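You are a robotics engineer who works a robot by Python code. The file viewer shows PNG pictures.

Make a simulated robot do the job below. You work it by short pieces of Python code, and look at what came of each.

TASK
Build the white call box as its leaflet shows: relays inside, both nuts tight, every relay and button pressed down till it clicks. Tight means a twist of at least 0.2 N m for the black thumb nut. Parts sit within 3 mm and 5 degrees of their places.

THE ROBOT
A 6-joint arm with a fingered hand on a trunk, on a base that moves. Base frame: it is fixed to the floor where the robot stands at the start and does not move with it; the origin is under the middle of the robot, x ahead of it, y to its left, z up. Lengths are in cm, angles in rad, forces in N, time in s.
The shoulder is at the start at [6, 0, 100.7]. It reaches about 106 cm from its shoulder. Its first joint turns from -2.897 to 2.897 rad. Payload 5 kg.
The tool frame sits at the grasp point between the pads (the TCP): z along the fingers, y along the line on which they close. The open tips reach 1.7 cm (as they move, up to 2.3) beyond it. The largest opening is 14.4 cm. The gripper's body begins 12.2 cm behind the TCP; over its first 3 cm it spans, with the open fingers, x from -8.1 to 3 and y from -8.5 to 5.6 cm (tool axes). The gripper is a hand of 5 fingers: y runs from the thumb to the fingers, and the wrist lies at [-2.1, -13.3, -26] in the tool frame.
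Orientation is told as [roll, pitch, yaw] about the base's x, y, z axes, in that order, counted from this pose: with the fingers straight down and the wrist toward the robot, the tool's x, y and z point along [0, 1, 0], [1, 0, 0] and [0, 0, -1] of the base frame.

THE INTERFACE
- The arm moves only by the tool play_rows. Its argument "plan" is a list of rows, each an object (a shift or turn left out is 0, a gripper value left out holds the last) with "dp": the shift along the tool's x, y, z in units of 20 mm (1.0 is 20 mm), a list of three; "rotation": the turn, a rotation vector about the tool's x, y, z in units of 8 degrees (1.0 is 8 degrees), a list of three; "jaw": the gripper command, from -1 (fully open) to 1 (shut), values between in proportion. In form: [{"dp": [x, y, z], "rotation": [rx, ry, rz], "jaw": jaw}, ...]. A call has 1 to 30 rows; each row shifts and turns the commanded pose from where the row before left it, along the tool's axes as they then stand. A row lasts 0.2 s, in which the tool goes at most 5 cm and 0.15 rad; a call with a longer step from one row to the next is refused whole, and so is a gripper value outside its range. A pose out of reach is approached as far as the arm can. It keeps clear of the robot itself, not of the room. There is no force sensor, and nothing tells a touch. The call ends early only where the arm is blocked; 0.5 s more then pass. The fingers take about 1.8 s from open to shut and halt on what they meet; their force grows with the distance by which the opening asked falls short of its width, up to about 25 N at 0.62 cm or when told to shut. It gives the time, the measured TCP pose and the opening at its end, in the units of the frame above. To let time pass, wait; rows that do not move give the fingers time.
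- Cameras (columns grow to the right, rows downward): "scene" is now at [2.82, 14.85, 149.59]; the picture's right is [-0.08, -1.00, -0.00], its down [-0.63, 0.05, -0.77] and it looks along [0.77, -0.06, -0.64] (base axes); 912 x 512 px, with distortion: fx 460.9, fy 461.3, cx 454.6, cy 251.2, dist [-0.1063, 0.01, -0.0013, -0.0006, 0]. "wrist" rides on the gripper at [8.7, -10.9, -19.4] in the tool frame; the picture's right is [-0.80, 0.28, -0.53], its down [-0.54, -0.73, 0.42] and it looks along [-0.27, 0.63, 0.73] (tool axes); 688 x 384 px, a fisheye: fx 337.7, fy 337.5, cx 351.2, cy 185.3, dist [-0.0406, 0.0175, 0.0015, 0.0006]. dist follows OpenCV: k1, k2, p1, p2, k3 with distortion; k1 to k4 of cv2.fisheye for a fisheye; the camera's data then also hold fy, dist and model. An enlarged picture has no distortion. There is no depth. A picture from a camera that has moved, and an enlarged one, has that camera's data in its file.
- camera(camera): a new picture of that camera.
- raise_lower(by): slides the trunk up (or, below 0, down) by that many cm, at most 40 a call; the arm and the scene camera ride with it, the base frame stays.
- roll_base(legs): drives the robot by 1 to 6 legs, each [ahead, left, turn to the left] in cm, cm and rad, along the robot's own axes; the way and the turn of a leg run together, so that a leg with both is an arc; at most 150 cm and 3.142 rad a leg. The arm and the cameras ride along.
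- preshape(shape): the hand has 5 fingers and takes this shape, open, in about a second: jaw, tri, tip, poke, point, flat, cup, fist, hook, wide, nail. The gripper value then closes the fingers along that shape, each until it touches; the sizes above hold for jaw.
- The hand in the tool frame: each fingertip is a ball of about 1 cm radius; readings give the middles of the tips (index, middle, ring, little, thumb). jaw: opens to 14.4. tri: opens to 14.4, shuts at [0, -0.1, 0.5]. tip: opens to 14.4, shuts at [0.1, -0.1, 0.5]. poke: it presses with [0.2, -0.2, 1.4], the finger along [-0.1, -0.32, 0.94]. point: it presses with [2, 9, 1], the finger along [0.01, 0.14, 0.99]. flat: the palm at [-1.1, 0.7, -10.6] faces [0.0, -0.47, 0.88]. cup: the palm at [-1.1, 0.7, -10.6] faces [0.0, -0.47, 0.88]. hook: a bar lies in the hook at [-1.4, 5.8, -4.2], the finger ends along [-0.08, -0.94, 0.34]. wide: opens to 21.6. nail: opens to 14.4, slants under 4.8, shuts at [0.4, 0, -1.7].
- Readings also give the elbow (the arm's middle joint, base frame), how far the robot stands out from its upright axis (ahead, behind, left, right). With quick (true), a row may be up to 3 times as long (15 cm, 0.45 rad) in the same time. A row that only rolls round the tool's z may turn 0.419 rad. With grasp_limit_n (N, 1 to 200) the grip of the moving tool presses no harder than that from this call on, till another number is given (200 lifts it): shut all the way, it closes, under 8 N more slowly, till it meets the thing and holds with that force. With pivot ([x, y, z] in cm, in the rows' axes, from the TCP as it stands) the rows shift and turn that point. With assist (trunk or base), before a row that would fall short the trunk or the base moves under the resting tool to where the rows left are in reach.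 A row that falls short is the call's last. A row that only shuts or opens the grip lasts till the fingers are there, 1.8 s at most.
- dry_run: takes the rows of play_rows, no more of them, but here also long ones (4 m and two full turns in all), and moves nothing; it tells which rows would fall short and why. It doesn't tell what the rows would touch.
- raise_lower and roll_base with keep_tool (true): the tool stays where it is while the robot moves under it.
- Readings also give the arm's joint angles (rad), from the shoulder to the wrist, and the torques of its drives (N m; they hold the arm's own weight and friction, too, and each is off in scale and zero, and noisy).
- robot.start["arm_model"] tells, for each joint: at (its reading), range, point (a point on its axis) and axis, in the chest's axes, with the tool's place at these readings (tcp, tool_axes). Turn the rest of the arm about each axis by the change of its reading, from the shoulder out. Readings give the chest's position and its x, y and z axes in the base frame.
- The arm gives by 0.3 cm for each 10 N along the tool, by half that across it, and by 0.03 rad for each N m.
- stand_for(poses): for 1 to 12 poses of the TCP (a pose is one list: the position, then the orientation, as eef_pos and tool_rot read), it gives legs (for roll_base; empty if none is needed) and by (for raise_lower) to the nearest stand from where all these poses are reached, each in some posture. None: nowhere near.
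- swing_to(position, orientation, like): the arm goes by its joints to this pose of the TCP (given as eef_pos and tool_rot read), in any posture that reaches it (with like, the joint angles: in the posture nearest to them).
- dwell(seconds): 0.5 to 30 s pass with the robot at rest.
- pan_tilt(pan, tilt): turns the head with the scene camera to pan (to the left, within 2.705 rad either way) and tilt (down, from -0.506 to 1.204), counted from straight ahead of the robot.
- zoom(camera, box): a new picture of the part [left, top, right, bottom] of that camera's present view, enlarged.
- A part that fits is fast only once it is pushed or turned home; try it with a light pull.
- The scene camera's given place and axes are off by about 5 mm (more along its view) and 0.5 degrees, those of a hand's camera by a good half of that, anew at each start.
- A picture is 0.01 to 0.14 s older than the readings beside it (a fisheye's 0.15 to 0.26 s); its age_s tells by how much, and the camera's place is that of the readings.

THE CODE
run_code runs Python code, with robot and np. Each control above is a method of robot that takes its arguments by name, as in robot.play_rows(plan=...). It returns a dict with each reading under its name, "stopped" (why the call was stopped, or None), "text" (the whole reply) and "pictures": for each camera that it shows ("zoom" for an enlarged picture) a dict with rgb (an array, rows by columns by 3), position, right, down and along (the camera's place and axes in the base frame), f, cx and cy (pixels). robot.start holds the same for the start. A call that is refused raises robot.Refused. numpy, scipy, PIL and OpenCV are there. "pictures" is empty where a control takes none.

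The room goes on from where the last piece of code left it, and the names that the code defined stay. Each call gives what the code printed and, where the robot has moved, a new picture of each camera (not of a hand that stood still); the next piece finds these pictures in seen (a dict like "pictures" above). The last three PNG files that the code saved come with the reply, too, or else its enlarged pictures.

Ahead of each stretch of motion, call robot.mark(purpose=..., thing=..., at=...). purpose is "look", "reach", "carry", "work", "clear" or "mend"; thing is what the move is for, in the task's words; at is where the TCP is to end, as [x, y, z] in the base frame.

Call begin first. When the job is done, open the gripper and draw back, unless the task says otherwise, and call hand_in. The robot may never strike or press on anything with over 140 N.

Request:
begin()

```text
The code runs in /workdir/runs/start0.
t: 0.0
eef_pos: [38.49, -33.41, 95.93]
tool_rot: [-0.001, 0.0, -0.001]
finger_gap: 14.37
shape: jaw
fingertips: [[0.93, 8.06, 0.53], [-1.61, 8.18, 0.58], [-3.94, 8.24, 0.02], [-6.07, 7.88, -2.63], [0.0, -8.31, 0.29]]
joint angles: [1.077, -0.063, 0.0, 2.082, 0.436, 1.08, -1.763]
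joint torques: [0.19, -15.63, -0.22, -13.88, 2.01, 0.59, -0.06]
elbow: [6.69, -1.82, 136.3]
trunk travel left (down, up): [-41.6, 17.4]
robot x, y, heading: [0.03, 0.32, 0.0]
stands out: [49.2, 31.9, 31.9, 42.3]
chest position: [0.06, 0.08, 100.63]
chest axes: [[1.0, 0.0, -0.0002], [0.0, 1.0, 0.0004], [0.0002, -0.0004, 1.0]]
head pan, tilt: [-0.077, 0.688]
at 0 s; pictures: scene, wrist
```

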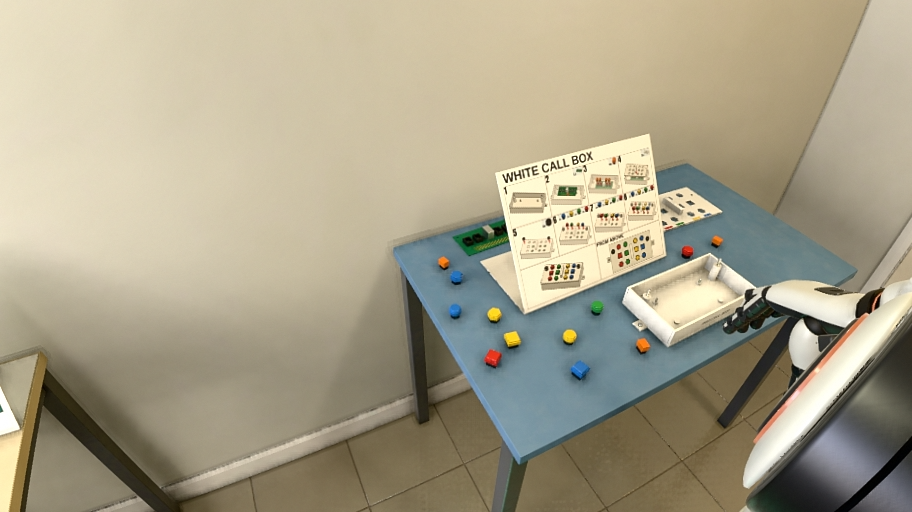

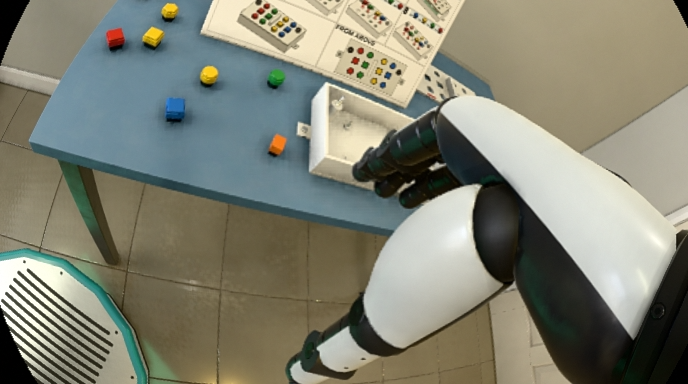

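```python
import json
print(robot.start.keys())
print(robot.start['arm_model'])
print(robot.start['text'])
r=robot.zoom(camera='scene',box=[480,125,680,320])
z=r['pictures']['zoom']; print({k:v for k,v in z.items() if k!='rgb'}, z['rgb'].shape)
print(r['text'])
```

```text
dict_keys(['stopped', 'text', 't', 'eef_pos', 'tool_rot', 'finger_gap', 'shape', 'fingertips', 'joint angles', 'joint torques', 'elbow', 'trunk travel left (down, up)', 'robot x, y, heading', 'stands out', 'chest position', 'chest axes', 'head pan, tilt', 'pictures', 'arm_model'])
{'at': [1.07739, -0.06231, 0.0, 2.0827, 0.43616, 1.07949, -1.76261], 'range': [[-2.86234, 2.86234], [-1.46608, 2.05949], [0.0, 0.0], [0.03491, 2.56563], [-2.86234, 2.86234], [-2.86234, 2.86234], [-3.00197, 3.00197]], 'point': [[5.98, 0.03, -17.14], [5.98, 0.04, 0.03], [5.67, 0.63, 10.62], [6.78, -1.45, 35.57], [13.19, -13.36, 33.4], [25.09, -35.49, 21.28], [29.31, -35.49, 15.69]], 'axis': [[0.0002, -0.0004, -1.0], [0.8807, 0.4737, 0.0], [0.0, 0.0, 0.0], [0.8807, 0.4737, 0.0], [0.4267, -0.7933, -0.4343], [0.9799, -0.165, 0.1123], [0.6019, -0.0003, -0.7985]], 'slides': [False, False, False, False, False, False, False], 'tcp': [38.43, -33.37, -4.74], 'tool_axes': [[0.0, 1.0, -0.0004], [1.0, 0.0, 0.0001], [0.0001, -0.0004, -1.0]]}
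t: 0.0
eef_pos: [38.49, -33.41, 95.93]
tool_rot: [-0.001, 0.0, -0.001]
finger_gap: 14.37
shape: jaw
fingertips: [[0.93, 8.06, 0.53], [-1.61, 8.18, 0.58], [-3.94, 8.24, 0.02], [-6.07, 7.88, -2.63], [0.0, -8.31, 0.29]]
joint angles: [1.077, -0.063, 0.0, 2.082, 0.436, 1.08, -1.763]
joint torques: [0.19, -15.63, -0.22, -13.88, 2.01, 0.59, -0.06]
elbow: [6.69, -1.82, 136.3]
trunk travel left (down, up): [-41.6, 17.4]
robot x, y, heading: [0.03, 0.32, 0.0]
stands out: [49.2, 31.9, 31.9, 42.3]
chest position: [0.06, 0.08, 100.63]
chest axes: [[1.0, 0.0, -0.0002], [0.0, 1.0, 0.0004], [0.0002, -0.0004, 1.0]]
head pan, tilt: [-0.077, 0.688]
{'position': array([  2.82,  14.85, 149.59]), 'right': array([-7.68e-02, -9.97e-01, -4.00e-04]), 'down': array([-0.6335,  0.0491, -0.7722]), 'along': array([ 0.7699, -0.059 , -0.6354]), 'f': 1175.4, 'cx': 125.7, 'cy': 332.5, 'age_s': 0.025} (514, 912, 3)
2.55 times; it has an f, cx and cy of its own
at 0 s; pictures: 002_zoom.png
```

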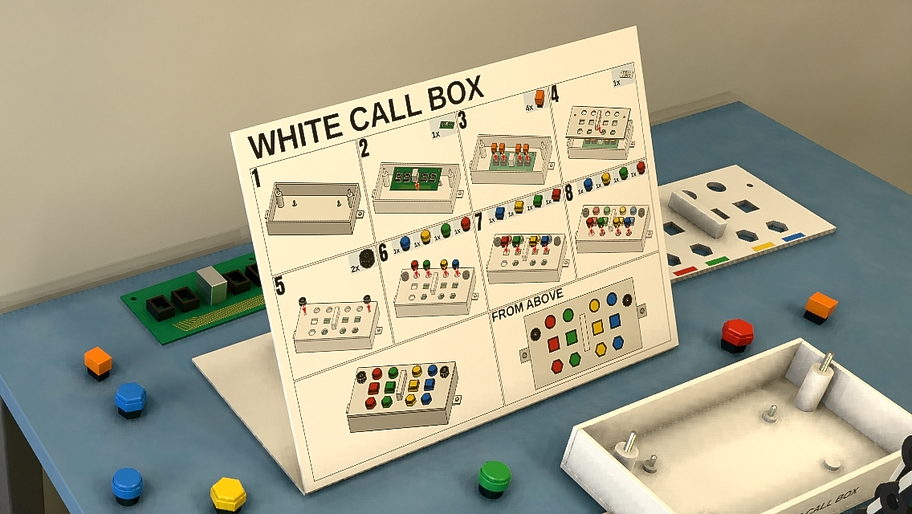

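```python
from PIL import Image
import cv2
def Z(box,name=None,cam='scene'):
    r=robot.zoom(camera=cam,box=list(box))
    z=r['pictures']['zoom']
    if name: Image.fromarray(z['rgb']).save(name+'.png')
    return z
a=Z([495,160,595,225],'a')
b=Z([570,135,670,205],'b')
c=Z([500,205,600,270],'c')
```

```text
at 0 s; pictures: a.png, b.png, c.png
```

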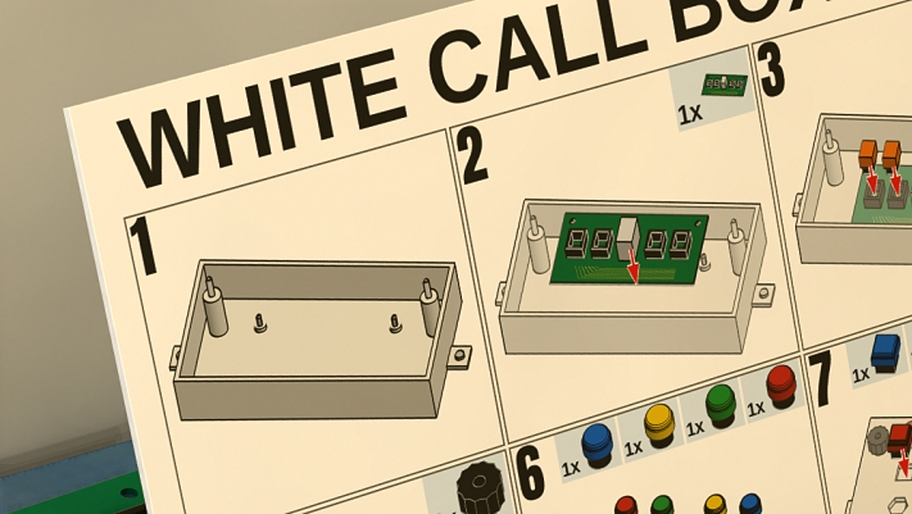

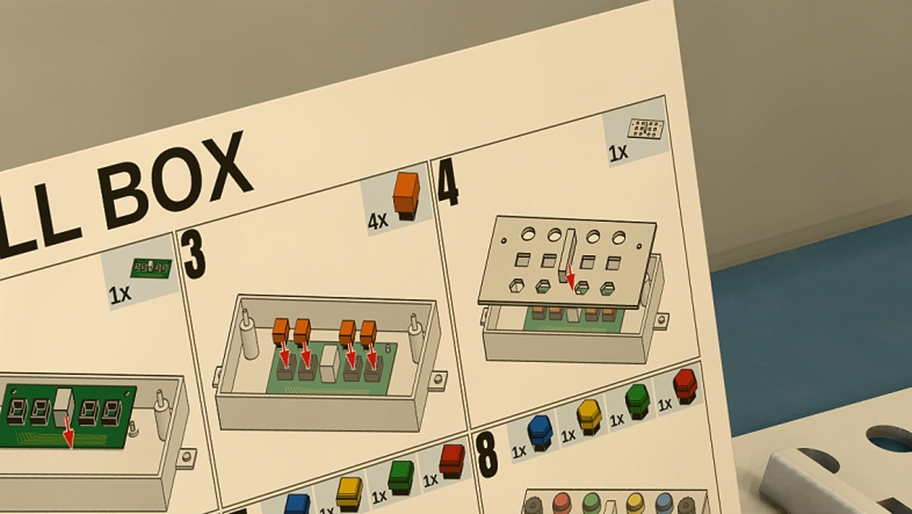

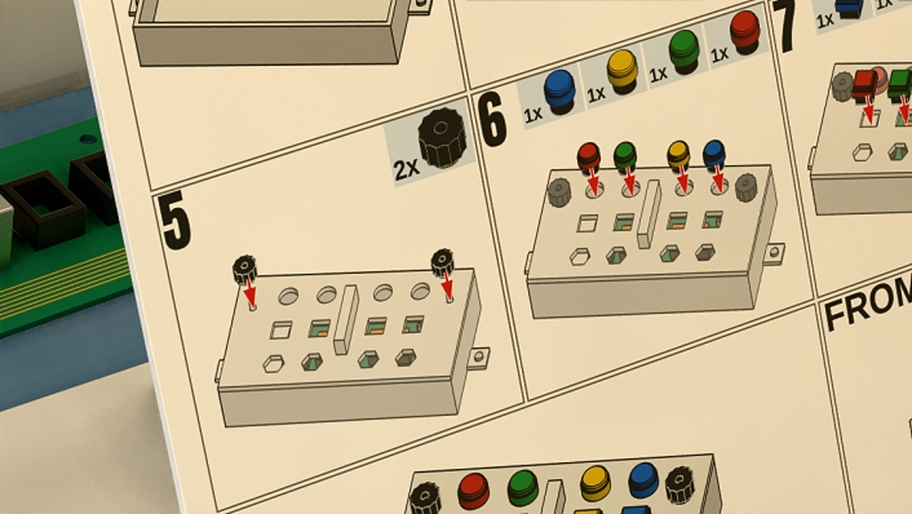

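```python
a=Z([580,180,670,240],'a')
b=Z([585,220,675,280],'b')
c=Z([520,245,610,305],'c')
```

```text
at 0 s; pictures: a.png, b.png, c.png
```

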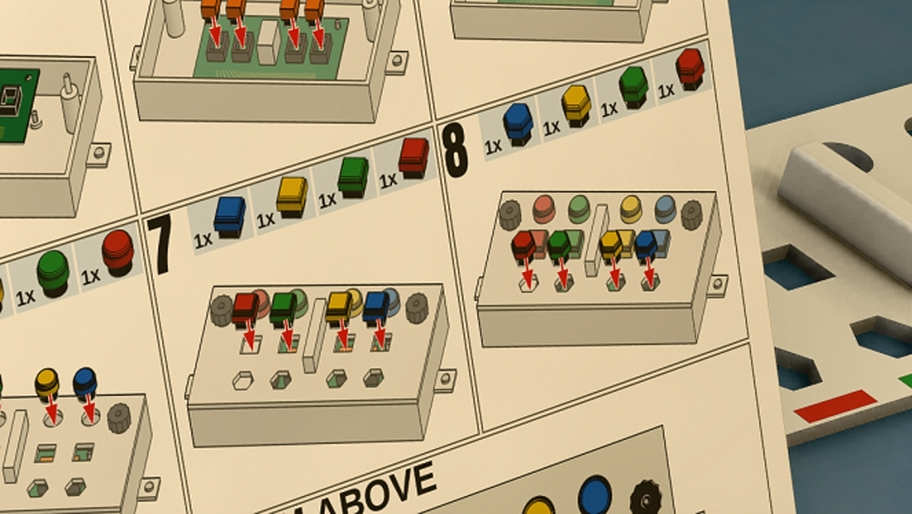

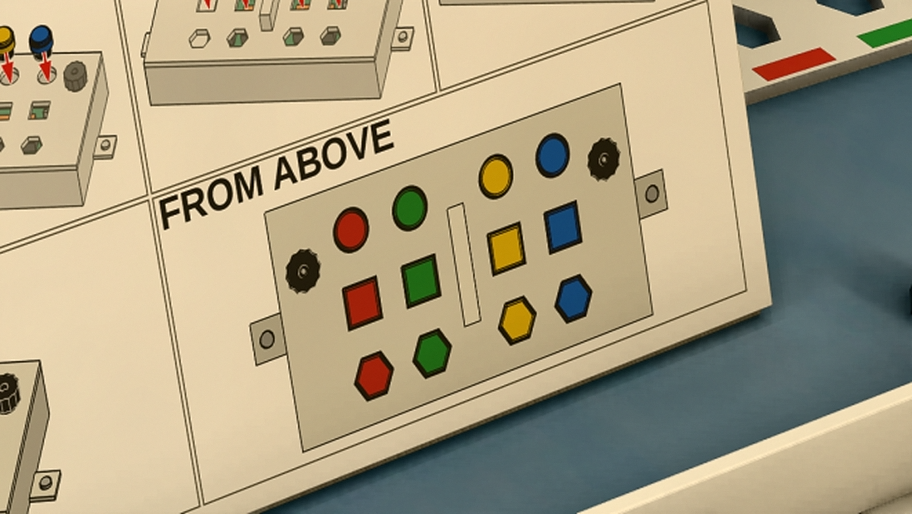

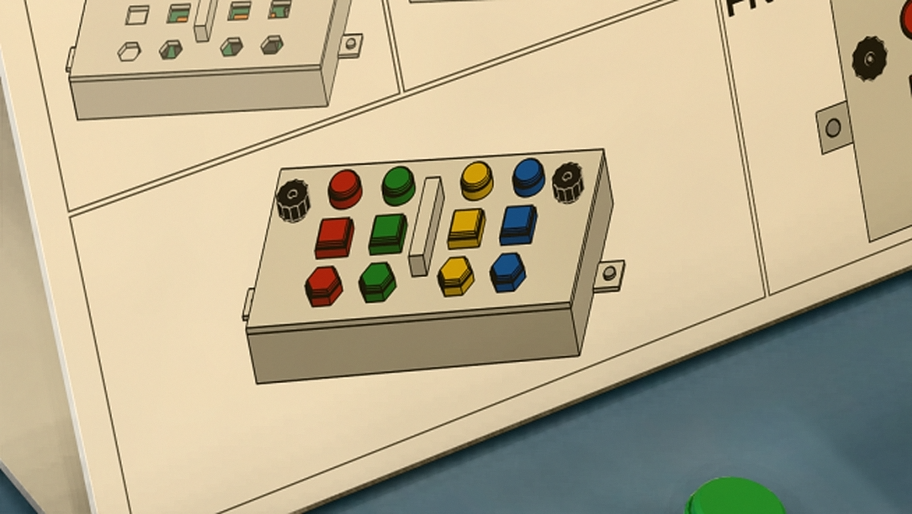

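```python
a=Z([420,215,580,305],'a')
b=Z([435,290,660,400],'b')
c=Z([610,230,790,350],'c')
```

```text
at 0 s; pictures: a.png, b.png, c.png
```

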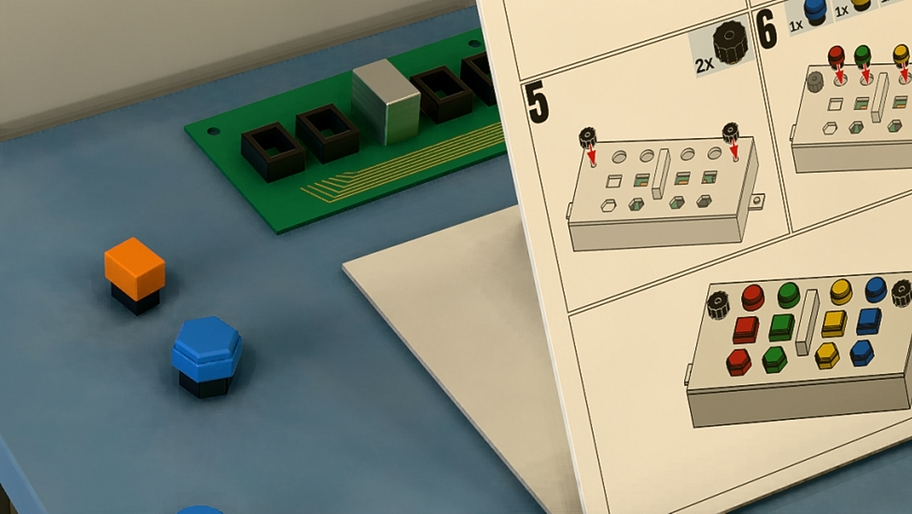

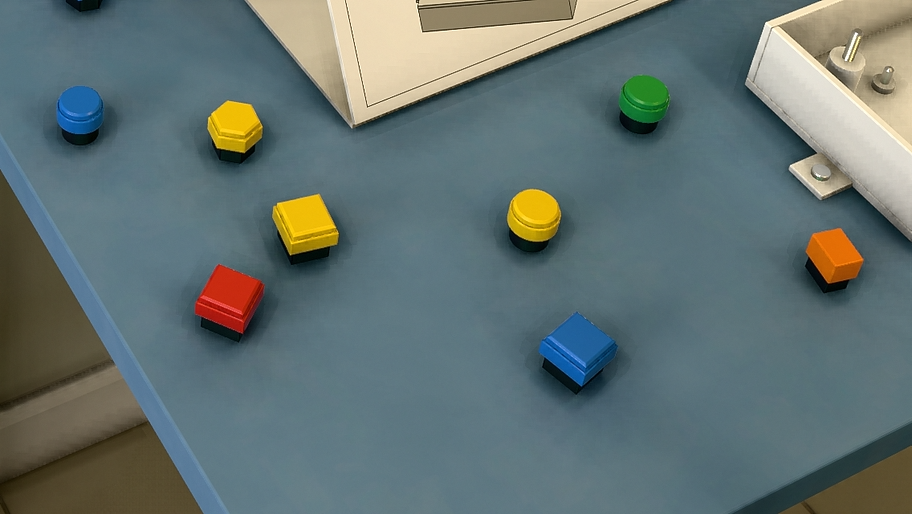

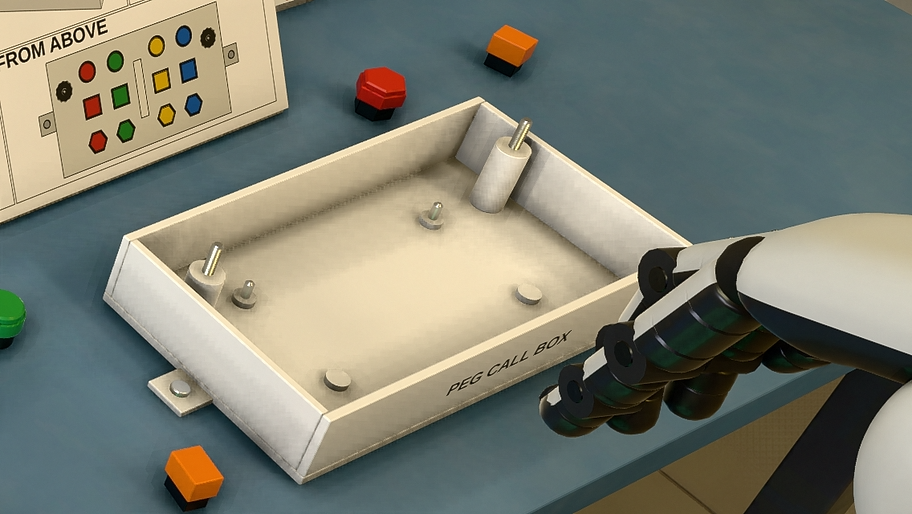

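```python
for k,p in robot.start['pictures'].items():
    print(k,{a:b for a,b in p.items() if a!='rgb'})
a=Z([90,0,330,170],'a','wrist')
print({k:v for k,v in a.items() if k!='rgb'})
wz0=a
b=Z([280,20,500,200],'b','wrist')
print({k:v for k,v in b.items() if k!='rgb'})
wz1=b
c=Z([640,170,740,260],'c')
sz_lid=c
```

```text
scene {'position': array([  2.82,  14.85, 149.59]), 'right': array([-7.68e-02, -9.97e-01, -4.00e-04]), 'down': array([-0.6335,  0.0491, -0.7722]), 'along': array([ 0.7699, -0.059 , -0.6354]), 'f': 460.9, 'cx': 454.6, 'cy': 251.2, 'fy': 461.3, 'dist': array([-0.1063,  0.01  , -0.0013, -0.0006,  0.    ]), 'model': 'radial', 'age_s': 0.025}
wrist {'position': array([ 27.62, -24.74, 115.2 ]), 'right': array([ 0.2848, -0.7956,  0.5347]), 'down': array([-0.7258, -0.5433, -0.4219]), 'along': array([ 0.6261, -0.2679, -0.7322]), 'f': 337.7, 'cx': 351.2, 'cy': 185.3, 'fy': 337.5, 'dist': array([-0.0406,  0.0175,  0.0015,  0.0006]), 'model': 'fisheye', 'age_s': 0.224}
{'position': array([ 27.62, -24.74, 115.2 ]), 'right': array([ 0.2848, -0.7956,  0.5347]), 'down': array([-0.7258, -0.5433, -0.4219]), 'along': array([ 0.6261, -0.2679, -0.7322]), 'f': 612.3, 'cx': 726.4, 'cy': 615.8, 'age_s': 0.224}
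{'position': array([ 27.62, -24.74, 115.2 ]), 'right': array([ 0.2848, -0.7956,  0.5347]), 'down': array([-0.7258, -0.5433, -0.4219]), 'along': array([ 0.6261, -0.2679, -0.7322]), 'f': 900.0, 'cx': 212.6, 'cy': 587.0, 'age_s': 0.224}
at 0 s; pictures: a.png, b.png, c.png
```

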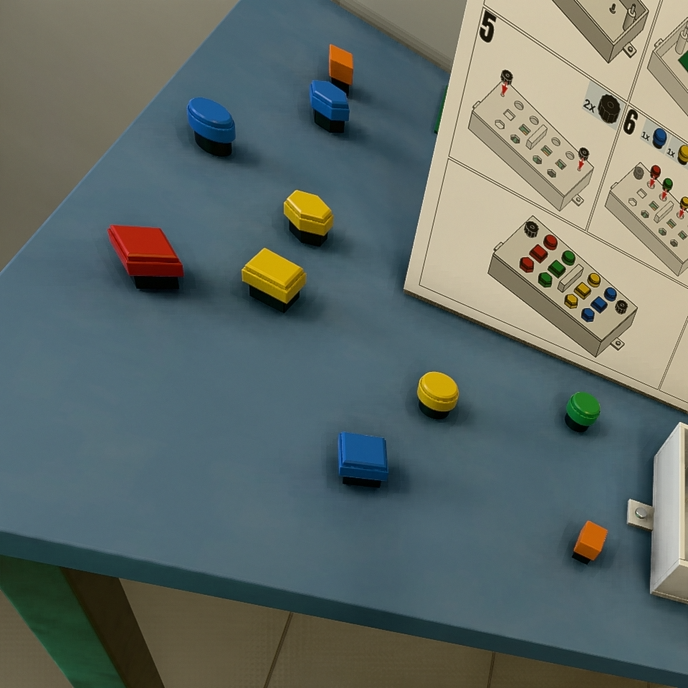

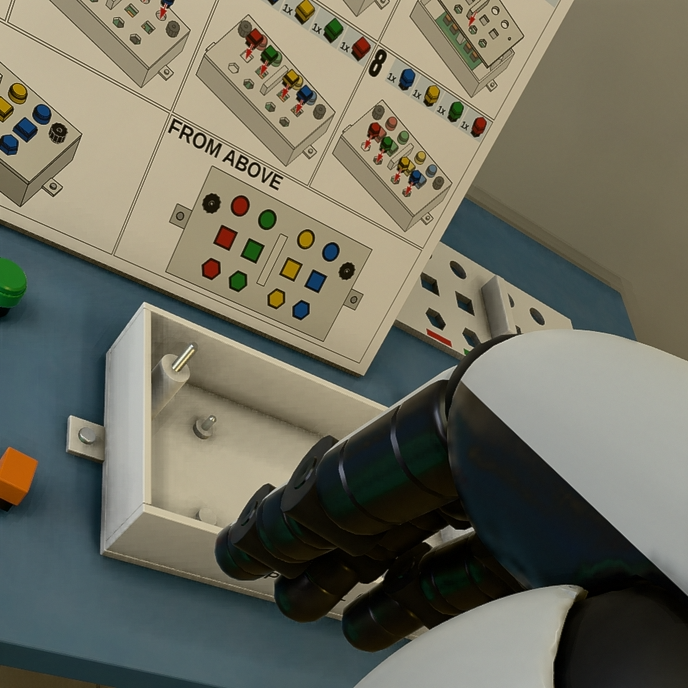

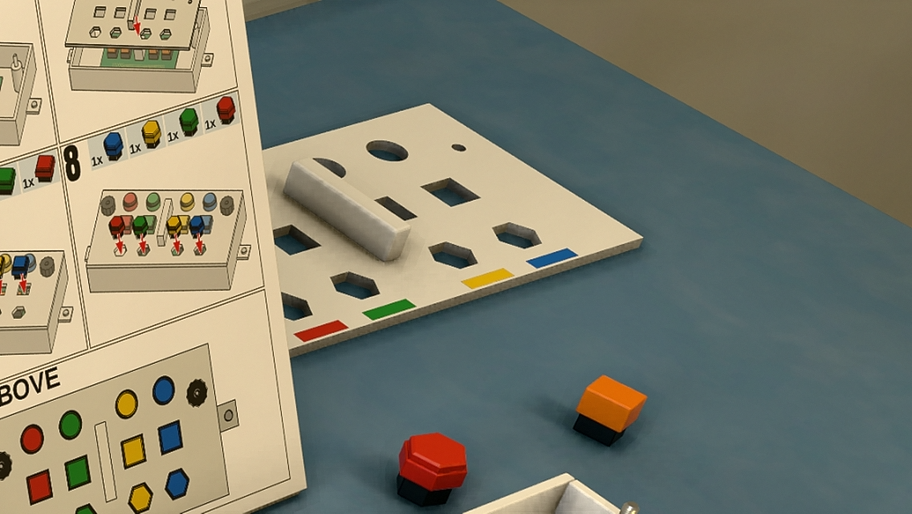

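```python
src = r'''
import numpy as np, cv2
from PIL import Image, ImageDraw
from scipy.spatial.transform import Rotation as Rot
def camR(p):
    R=np.stack([p['right'],p['down'],p['along']],1).astype(float)
    u,s,vt=np.linalg.svd(R); return u@vt
def Kof(p): return np.array([[p['f'],0,p['cx']],[0,p.get('fy',p['f']),p['cy']],[0,0,1.]])
def ray(p,uv):
    uv=np.array(uv,float).reshape(-1,1,2)
    m=p.get('model')
    if m=='fisheye': n=cv2.fisheye.undistortPoints(uv,Kof(p),np.array(p['dist'],float))
    elif m=='radial': n=cv2.undistortPointsIter(uv,Kof(p),np.array(p['dist'],float),None,None,(3,50,1e-9))
    else: n=(uv-np.array([p['cx'],p['cy']]))/p['f']
    n=n.reshape(-1,2); d=np.c_[n,np.ones(len(n))]@camR(p).T
    d/=np.linalg.norm(d,axis=1,keepdims=True)
    return d[0] if len(d)==1 else d
def proj(p,X):
    X=np.array(X,float); one=X.ndim==1; X=X.reshape(-1,3)
    c=(X-p['position'])@camR(p); m=p.get('model')
    if m=='fisheye':
        r=np.hypot(c[:,0],c[:,1]); th=np.arctan2(r,c[:,2]); k=p['dist']
        td=th*(1+k[0]*th**2+k[1]*th**4+k[2]*th**6+k[3]*th**8)
        uv=c[:,:2]/np.maximum(r,1e-9)[:,None]*td[:,None]*[p['f'],p['fy']]+[p['cx'],p['cy']]
    elif m=='radial':
        uv=cv2.projectPoints(c,np.zeros(3),np.zeros(3),Kof(p),np.array(p['dist'],float))[0].reshape(-1,2)
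    else: uv=c[:,:2]/c[:,2:]*p['f']+[p['cx'],p['cy']]
    return uv[0] if one else uv
def onz(p,uv,z):
    d=ray(p,uv); o=np.array(p['position'],float)
    t=(z-o[2])/d[...,2]
    return o+d*np.asarray(t)[...,None]
def tri(obs):
    A=np.zeros((3,3));b=np.zeros(3);L=[]
    for p,uv in obs:
        d=ray(p,uv);M=np.eye(3)-np.outer(d,d);A+=M;b+=M@p['position'];L.append((M,p['position']))
    X=np.linalg.solve(A,b)
    return X,[round(float(np.linalg.norm(M@(X-o))),2) for M,o in L]
'''
open('lib.py','w').write(src); exec(src)
np.set_printoptions(precision=2,suppress=True,linewidth=150)
S0=robot.start['pictures']['scene'];W0=robot.start['pictures']['wrist']
sb=Z([435,290,660,400]); sc=Z([610,230,790,350])
print('yellow round top',tri([(sb,(535,206)),(wz0,(438,385))]))
print('green round top',tri([(sb,(646,92)),(wz0,(584,404))]))
print('blue round top',tri([(sb,(79,101)),(wz0,(209,110))]))
print('leaflet corner',tri([(sb,(353,126)),(wz0,(405,291))]))
print('tab screw',tri([(sb,(821,170)),(wz0,(640,513))]))
print('stud top',tri([(sc,(217,245)),(wz1,(193,348))]))
print('box corner FL top',tri([(sc,(323,416)),(wz1,(144,510))]))
print('box corner BL top',tri([(sc,(125,237)),(wz1,(144,303))]))
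print('box corner FL bot',tri([(sc,(300,484)),(wz1,(101,555))]))
print('leaflet right corner',tri([(sc,(288,107)),(wz1,(362,375))]))
```

```text
yellow round top (array([ 59.04, -11.9 ,  81.16]), [0.12, 0.12])
green round top (array([ 66.02, -19.72,  81.34]), [0.16, 0.16])
blue round top (array([67.49,  9.82, 81.34]), [0.03, 0.03])
leaflet corner (array([66.96, -4.67, 78.98]), [0.15, 0.15])
tab screw (array([ 61.7 , -27.82,  79.48]), [0.18, 0.18])
stud top (array([ 65.47, -29.64,  85.54]), [0.2, 0.2])
box corner FL top (array([ 56.6 , -31.74,  82.86]), [0.21, 0.21])
box corner BL top (array([ 68.16, -26.41,  83.79]), [0.24, 0.24])
box corner FL bot (array([ 56.11, -31.7 ,  78.57]), [0.27, 0.27])
leaflet right corner (array([ 81.06, -41.9 ,  80.59]), [0.17, 0.17])
at 0 s; pictures: 015_zoom.png, 016_zoom.png
```

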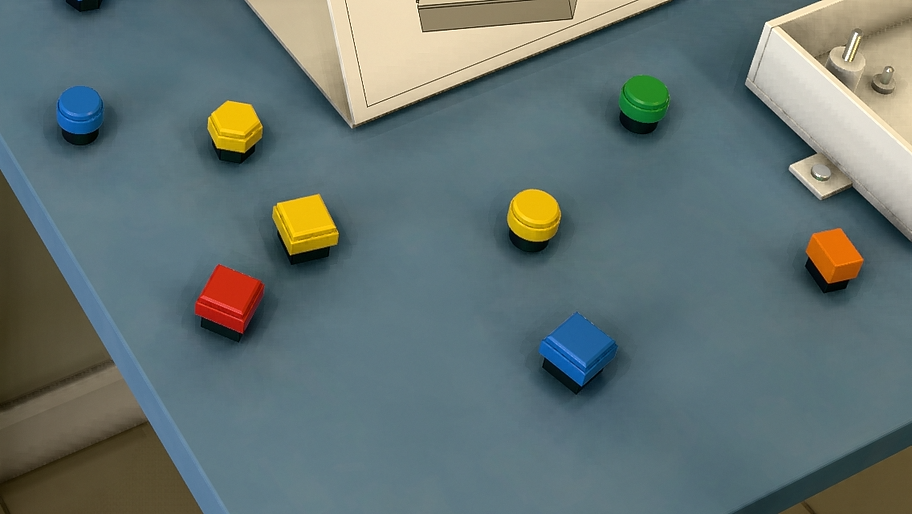

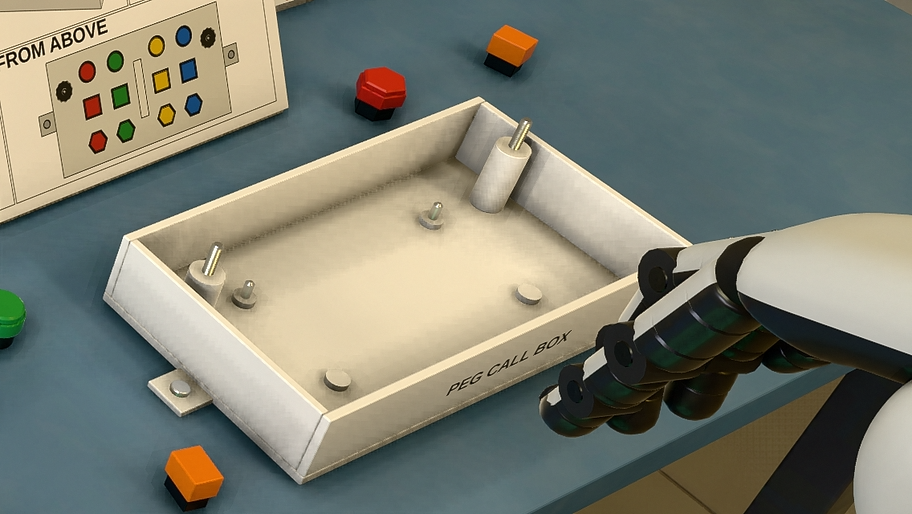

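```python
def topview(p,x0,x1,y0,y1,z,s=8,grid=10):
    # image: up=+x, right=-y
    xs=np.arange(x1,x0,-1/s); ys=np.arange(y1,y0,-1/s)
    X,Y=np.meshgrid(xs,ys,indexing='ij')
    P=np.c_[X.ravel(),Y.ravel(),np.full(X.size,z)]
    uv=proj(p,P).reshape(X.shape+(2,)).astype(np.float32)
    im=cv2.remap(p['rgb'],uv[...,0],uv[...,1],cv2.INTER_CUBIC)
    if grid:
        for x in np.arange(np.ceil(x0/grid)*grid,x1,grid):
            r=int((x1-x)*s); cv2.line(im,(0,r),(im.shape[1],r),(255,255,255),1); cv2.putText(im,str(int(x)),(2,r-2),0,.4,(255,0,0))
        for y in np.arange(np.ceil(y0/grid)*grid,y1,grid):
            c=int((y1-y)*s); cv2.line(im,(c,0),(c,im.shape[0]),(255,255,255),1); cv2.putText(im,str(int(y)),(c+2,10),0,.4,(255,0,0))
    return im
sall=Z([380,120,870,470])
Image.fromarray(topview(sall,20,135,-100,40,78.5,7)).save('a.png')
for n,uv in dict(FL=(520,460),BL=(392,248),BR=(688,164),FR=(857,271)).items(): print(n,onz(S0,uv,78.5))
print('leaflet top',tri([(S0,(496,172)),(S0,(496,172.01))])[0] if 0 else '')
```

```text
FL [35.99  1.87 78.5 ]
BL [91.37 23.46 78.5 ]
BR [127.86 -71.69  78.5 ]
FR [ 73.07 -92.33  78.5 ]
leaflet top
at 0 s; pictures: a.png
```

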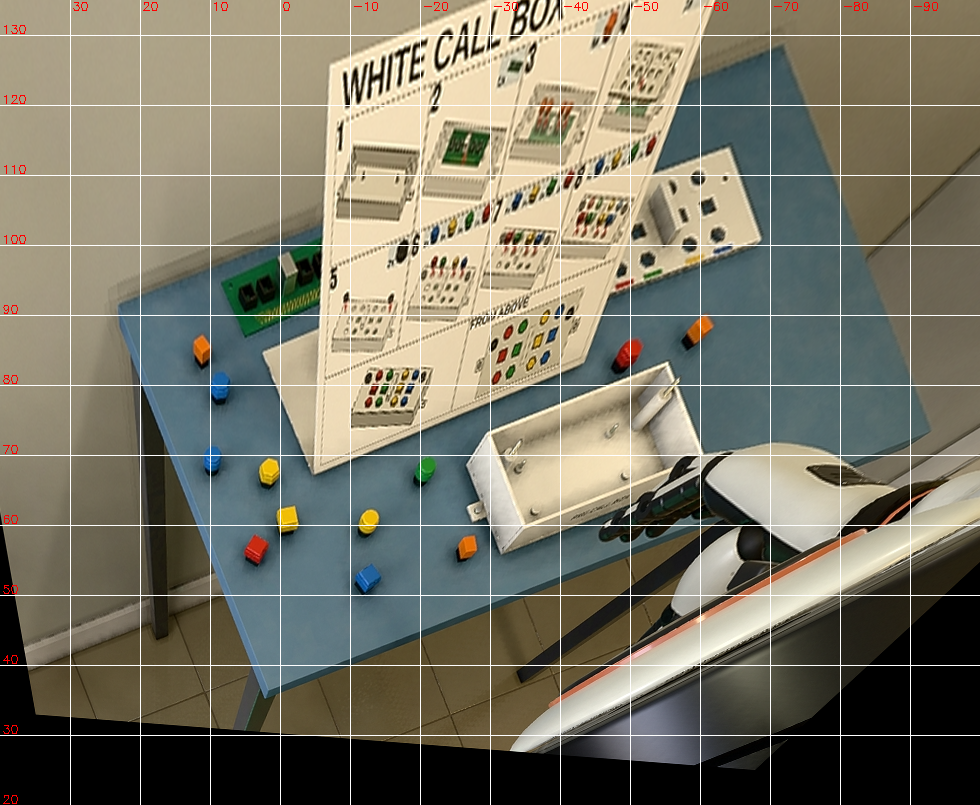

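```python
Image.fromarray(topview(W0,-60,120,-160,60,0,4,20)).save('a.png')
Image.fromarray(topview(S0,0,160,-160,130,0,3,20)).save('b.png')
c=Z([0,330,200,512],'c')
```

```text
at 0 s; pictures: a.png, b.png, c.png
```

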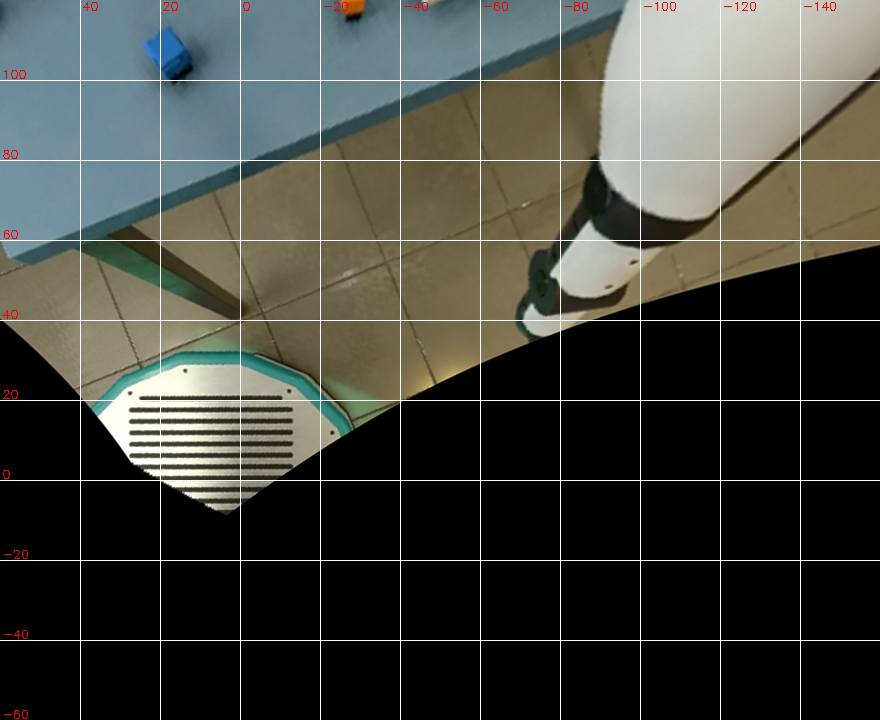

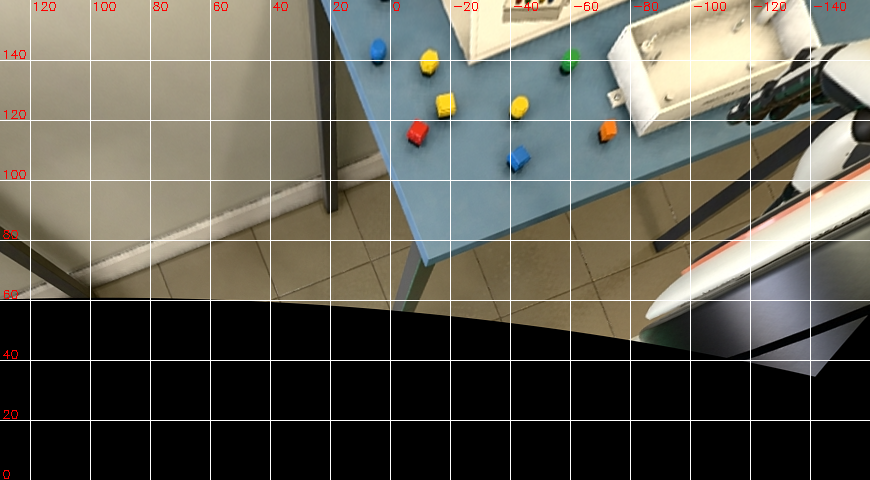

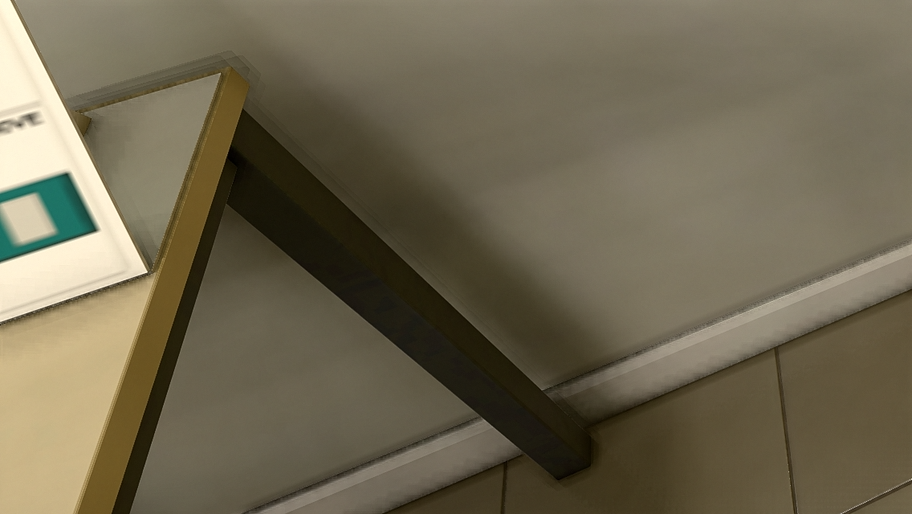

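```python
src2=r'''
from scipy.optimize import least_squares
R0=np.array([[0,1,0],[1,0,0],[0,0,-1.]]).T
def rpy2R(r): return Rot.from_euler('xyz',r).as_matrix()@R0
def R2rpy(R): return Rot.from_matrix(R@R0.T).as_euler('xyz')
AM=robot.start['arm_model']
def fk(q,full=False):
    R=np.eye(3);t=np.zeros(3);pts=[];axs=[]
    for i in range(7):
        a=np.array(AM['axis'][i],float);p=np.array(AM['point'][i],float)
        pts.append(R@p+t);axs.append(R@a)
        if not a.any(): continue
        Ri=Rot.from_rotvec(a/np.linalg.norm(a)*(q[i]-AM['at'][i])).as_matrix()
        t=R@(p-Ri@p)+t;R=R@Ri
    P=R@np.array(AM['tcp'])+t;Rt=R@np.array(AM['tool_axes']).T
    return (P,Rt,np.array(pts),np.array(axs)) if full else (P,Rt)
IDX=[0,1,3,4,5,6]
def ik(P,R,q0):
    q=np.array(q0,float)
    for it in range(60):
        p,r,pts,axs=fk(q,True)
        e=np.r_[(P-p)/30,Rot.from_matrix(R@r.T).as_rotvec()]
        if np.linalg.norm(e)<1e-5: break
        J=np.array([np.r_[np.cross(axs[i],p-pts[i])/30,axs[i]] for i in IDX]).T
        d=np.linalg.solve(J.T@J+1e-4*np.eye(6),J.T@e)
        q[IDX]+=d*min(1,0.4/max(abs(d).max(),1e-9))
    rg=np.array(AM['range'])
    marg=min((q[IDX]-rg[IDX,0]).min(),(rg[IDX,1]-q[IDX]).min())
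    return q,np.linalg.norm(e),marg
'''
open('lib2.py','w').write(src2); exec(src2)
FL=onz(S0,(520,460),78.5);FR=onz(S0,(857,271),78.5)
eu=(FR-FL)/np.linalg.norm(FR-FL);ev=np.array([-eu[1],eu[0],0])
def T(P): 
    P=np.array(P,float);return np.stack([(P-FL)@eu,(P-FL)@ev,P[...,2]],-1)
def B(u,v,z): return FL*[1,1,0]+u*eu+v*ev+[0,0,z]
print(np.arctan2(ev[1],ev[0]))
for n,uv in dict(lbl=(525,314),lbr=(666,255),lback=(481,262),can=(489,231),boardBL=(452,237),boardFL=(468,257),boxFL=(669,346),boxBL=(623,303),lidFR=(722,212),lidBR=(688,187)).items(): print(n,T(onz(S0,uv,78.5 if n!='can' else 81)))
for n,uv,ref in [('tl',(496,172),(525,314)),('tr',(650,134),(666,255))]:
    u=T(onz(S0,ref,78.5))[0]; d=ray(S0,uv); t=(u-T(S0['position'])[0])/(d@eu); print(n,T(S0['position']+t*d))
print('robot',T([0,0,0]))
print('left table leg',T(onz(S0,(176,510),0)),'wall base',T(onz(S0,(300,455),0)), 'left table corner',T(onz(S0,(41,352),75)))
```

```text
0.37500551286248557
lbl [17.69 26.6  78.5 ]
lbr [59.58 27.52 78.5 ]
lback [17.32 45.29 78.5 ]
can [23.23 52.24 81.  ]
boardBL [15.34 56.97 78.5 ]
boardFL [15.4  48.26 78.5 ]
boxFL [38.86  6.27 78.5 ]
boxBL [38.57 19.76 78.5 ]
lidFR [89.02 34.16 78.5 ]
lidBR [90.42 48.14 78.5 ]
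tl [ 17.69  41.72 104.38]
tr [ 59.58  42.24 104.17]
robot [-11.44 -34.18   0.  ]
left table leg [-81.43  59.35   0.  ] wall base [-39.77  62.31   0.  ] left table corner [-81.06  63.57  75.  ]
at 0 s; pictures: none, as the robot has not moved
```

```python
TH=np.arctan2(ev[1],ev[0])
def pose(u,v,z,yaw,roll=0,pitch=0): return [float(x) for x in B(u,v,z)]+[roll,pitch,float(TH+yaw)]
def sf(ps):
    r=robot.stand_for(poses=ps); 
    print(r['text'])
    legs=r.get('legs')
    if legs:
        x,y,h=0,0,0
        for a,l,t in legs:
            if abs(t)>1e-6:
                dx=(a*np.sin(t)-l*(1-np.cos(t)))/t; dy=(a*(1-np.cos(t))+l*np.sin(t))/t
            else: dx,dy=a,l
            x+=dx*np.cos(h)-dy*np.sin(h); y+=dx*np.sin(h)+dy*np.cos(h); h+=t
        print('  ->',T([x,y,0]),h-TH)
sf([pose(23.3,52.3,81,-np.pi/2)])
sf([pose(23.3,52.3,81,-np.pi/2),pose(53,14,82,-np.pi/2)])
sf([pose(23.3,52.3,81,-np.pi/2),pose(53,14,82,-np.pi/2),pose(77,41,81,-np.pi/2),pose(55,54,81,-np.pi/2)])
sf([pose(55,58,81,-np.pi/2),pose(55,58,81,np.pi/2),pose(53,14,82,-np.pi/2)])
```

```text
legs: [[30.0, 37.5, 0.0]]
by: 0.0
  -> [-35.35   7.47   0.  ] -0.37500551286248557
legs: [[22.5, -30.0, 0.0]]
by: 10.0
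  -> [ 24.71 -24.23   0.  ] -0.37500551286248557
legs: [[45.0, -45.0, 0.0]]
by: -20.0
  -> [46.91 -8.79  0.  ] -0.37500551286248557
legs: [[52.5, -60.0, 0.0]]
by: -10.0
  -> [63.62 -7.3   0.  ] -0.37500551286248557
at 0 s; pictures: scene, wrist
```

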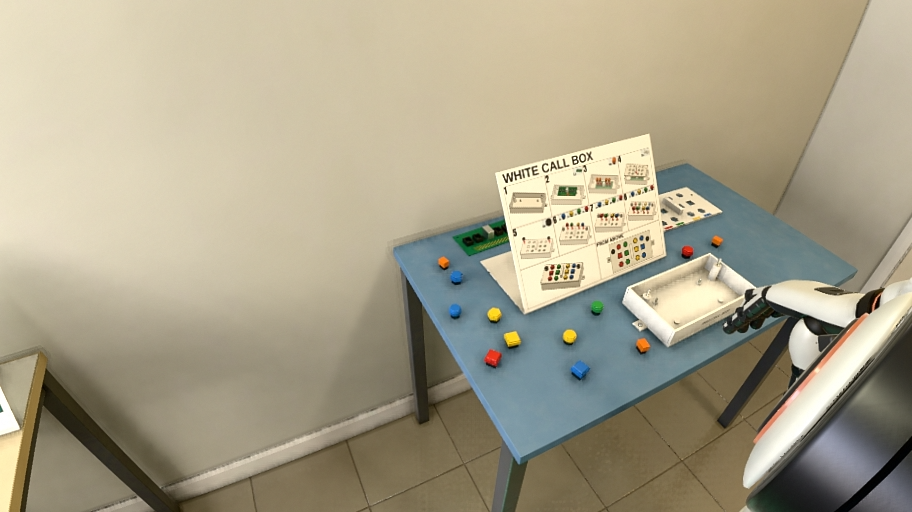

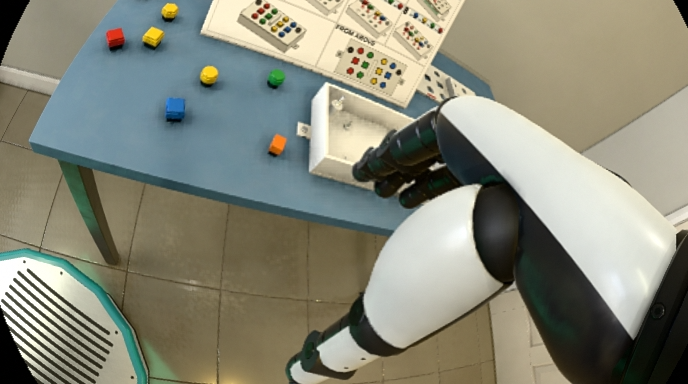

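```python
robot.mark(purpose='look',thing='floor and trunk clearance at the table',at=[38.5,-33.4,95.9])
r=robot.pan_tilt(pan=-0.6,tilt=1.2)
print(r['text'])
```

```text
t: 1.4
eef_pos: [38.48, -33.41, 95.93]
tool_rot: [-0.001, 0.0, -0.001]
finger_gap: 14.37
shape: jaw
fingertips: [[0.93, 8.06, 0.53], [-1.61, 8.18, 0.58], [-3.94, 8.24, 0.02], [-6.07, 7.88, -2.63], [0.0, -8.31, 0.29]]
joint angles: [1.077, -0.063, 0.0, 2.082, 0.436, 1.08, -1.763]
joint torques: [0.31, -15.48, -0.17, -13.84, 2.01, 0.59, -0.05]
elbow: [6.69, -1.82, 136.3]
trunk travel left (down, up): [-41.6, 17.4]
robot x, y, heading: [0.03, 0.32, 0.0]
stands out: [49.2, 31.9, 31.9, 42.3]
chest position: [0.06, 0.08, 100.63]
chest axes: [[1.0, 0.0, -0.0002], [0.0, 1.0, 0.0004], [0.0002, -0.0004, 1.0]]
head pan, tilt: [-0.602, 1.199]
at 1 s; pictures: scene, wrist
```

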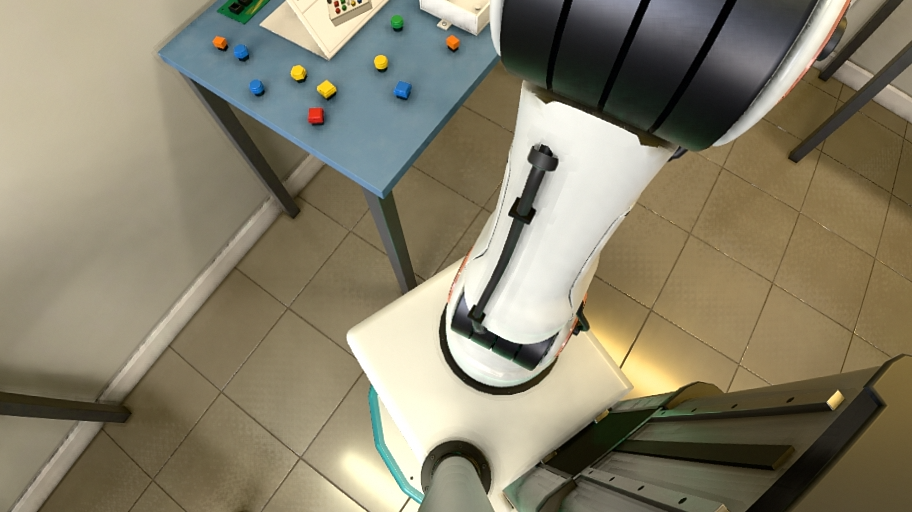

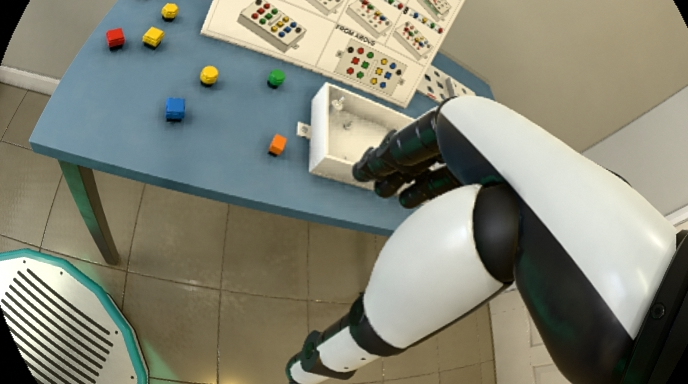

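```python
S1=seen['scene']; print(S1['position'])
for z in (70,74,78,83.5):
    print(z,[onz(S1,uv,z) for uv in [(346,337),(440,275),(632,386),(456,468),(505,490)]], onz(S1,(500,335),z))
print(T(onz(S1,(795,160),0)),T(onz(S1,(384,194),78.5)),T(onz(S1,(159,51),78.5)),T(onz(S1,(296,216),0)),T(onz(S1,(190,325),0)))
```

```text
[ -1.24  12.28 145.8 ]
70 [array([20.75, 19.09, 70.  ]), array([20.94,  0.15, 70.  ]), array([-12.53, -14.89,  70.  ]), array([-6.22, 15.45, 70.  ]), array([-13.05,  11.17,  70.  ])] [ 6.62 -2.21 70.  ]
74 [array([19.59, 18.73, 74.  ]), array([19.77,  0.79, 74.  ]), array([-11.93, -13.46,  74.  ]), array([-5.96, 15.29, 74.  ]), array([-12.43,  11.23,  74.  ])] [ 6.2  -1.44 74.  ]
78 [array([18.43, 18.37, 78.  ]), array([18.6 ,  1.43, 78.  ]), array([-11.33, -12.02,  78.  ]), array([-5.69, 15.12, 78.  ]), array([-11.81,  11.29,  78.  ])] [ 5.79 -0.68 78.  ]
83.5 [array([16.83, 17.88, 83.5 ]), array([16.99,  2.31, 83.5 ]), array([-10.52, -10.05,  83.5 ]), array([-5.33, 14.89, 83.5 ]), array([-10.95,  11.37,  83.5 ])] [ 5.22  0.37 83.5 ]
[131.4  -89.25   0.  ] [ 0.28 -0.77 78.5 ] [ 0.9  58.65 78.5 ] [ 3.35 55.13  0.  ] [-47.19  59.02   0.  ]
at 1 s; pictures: none, as the robot has not moved
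```

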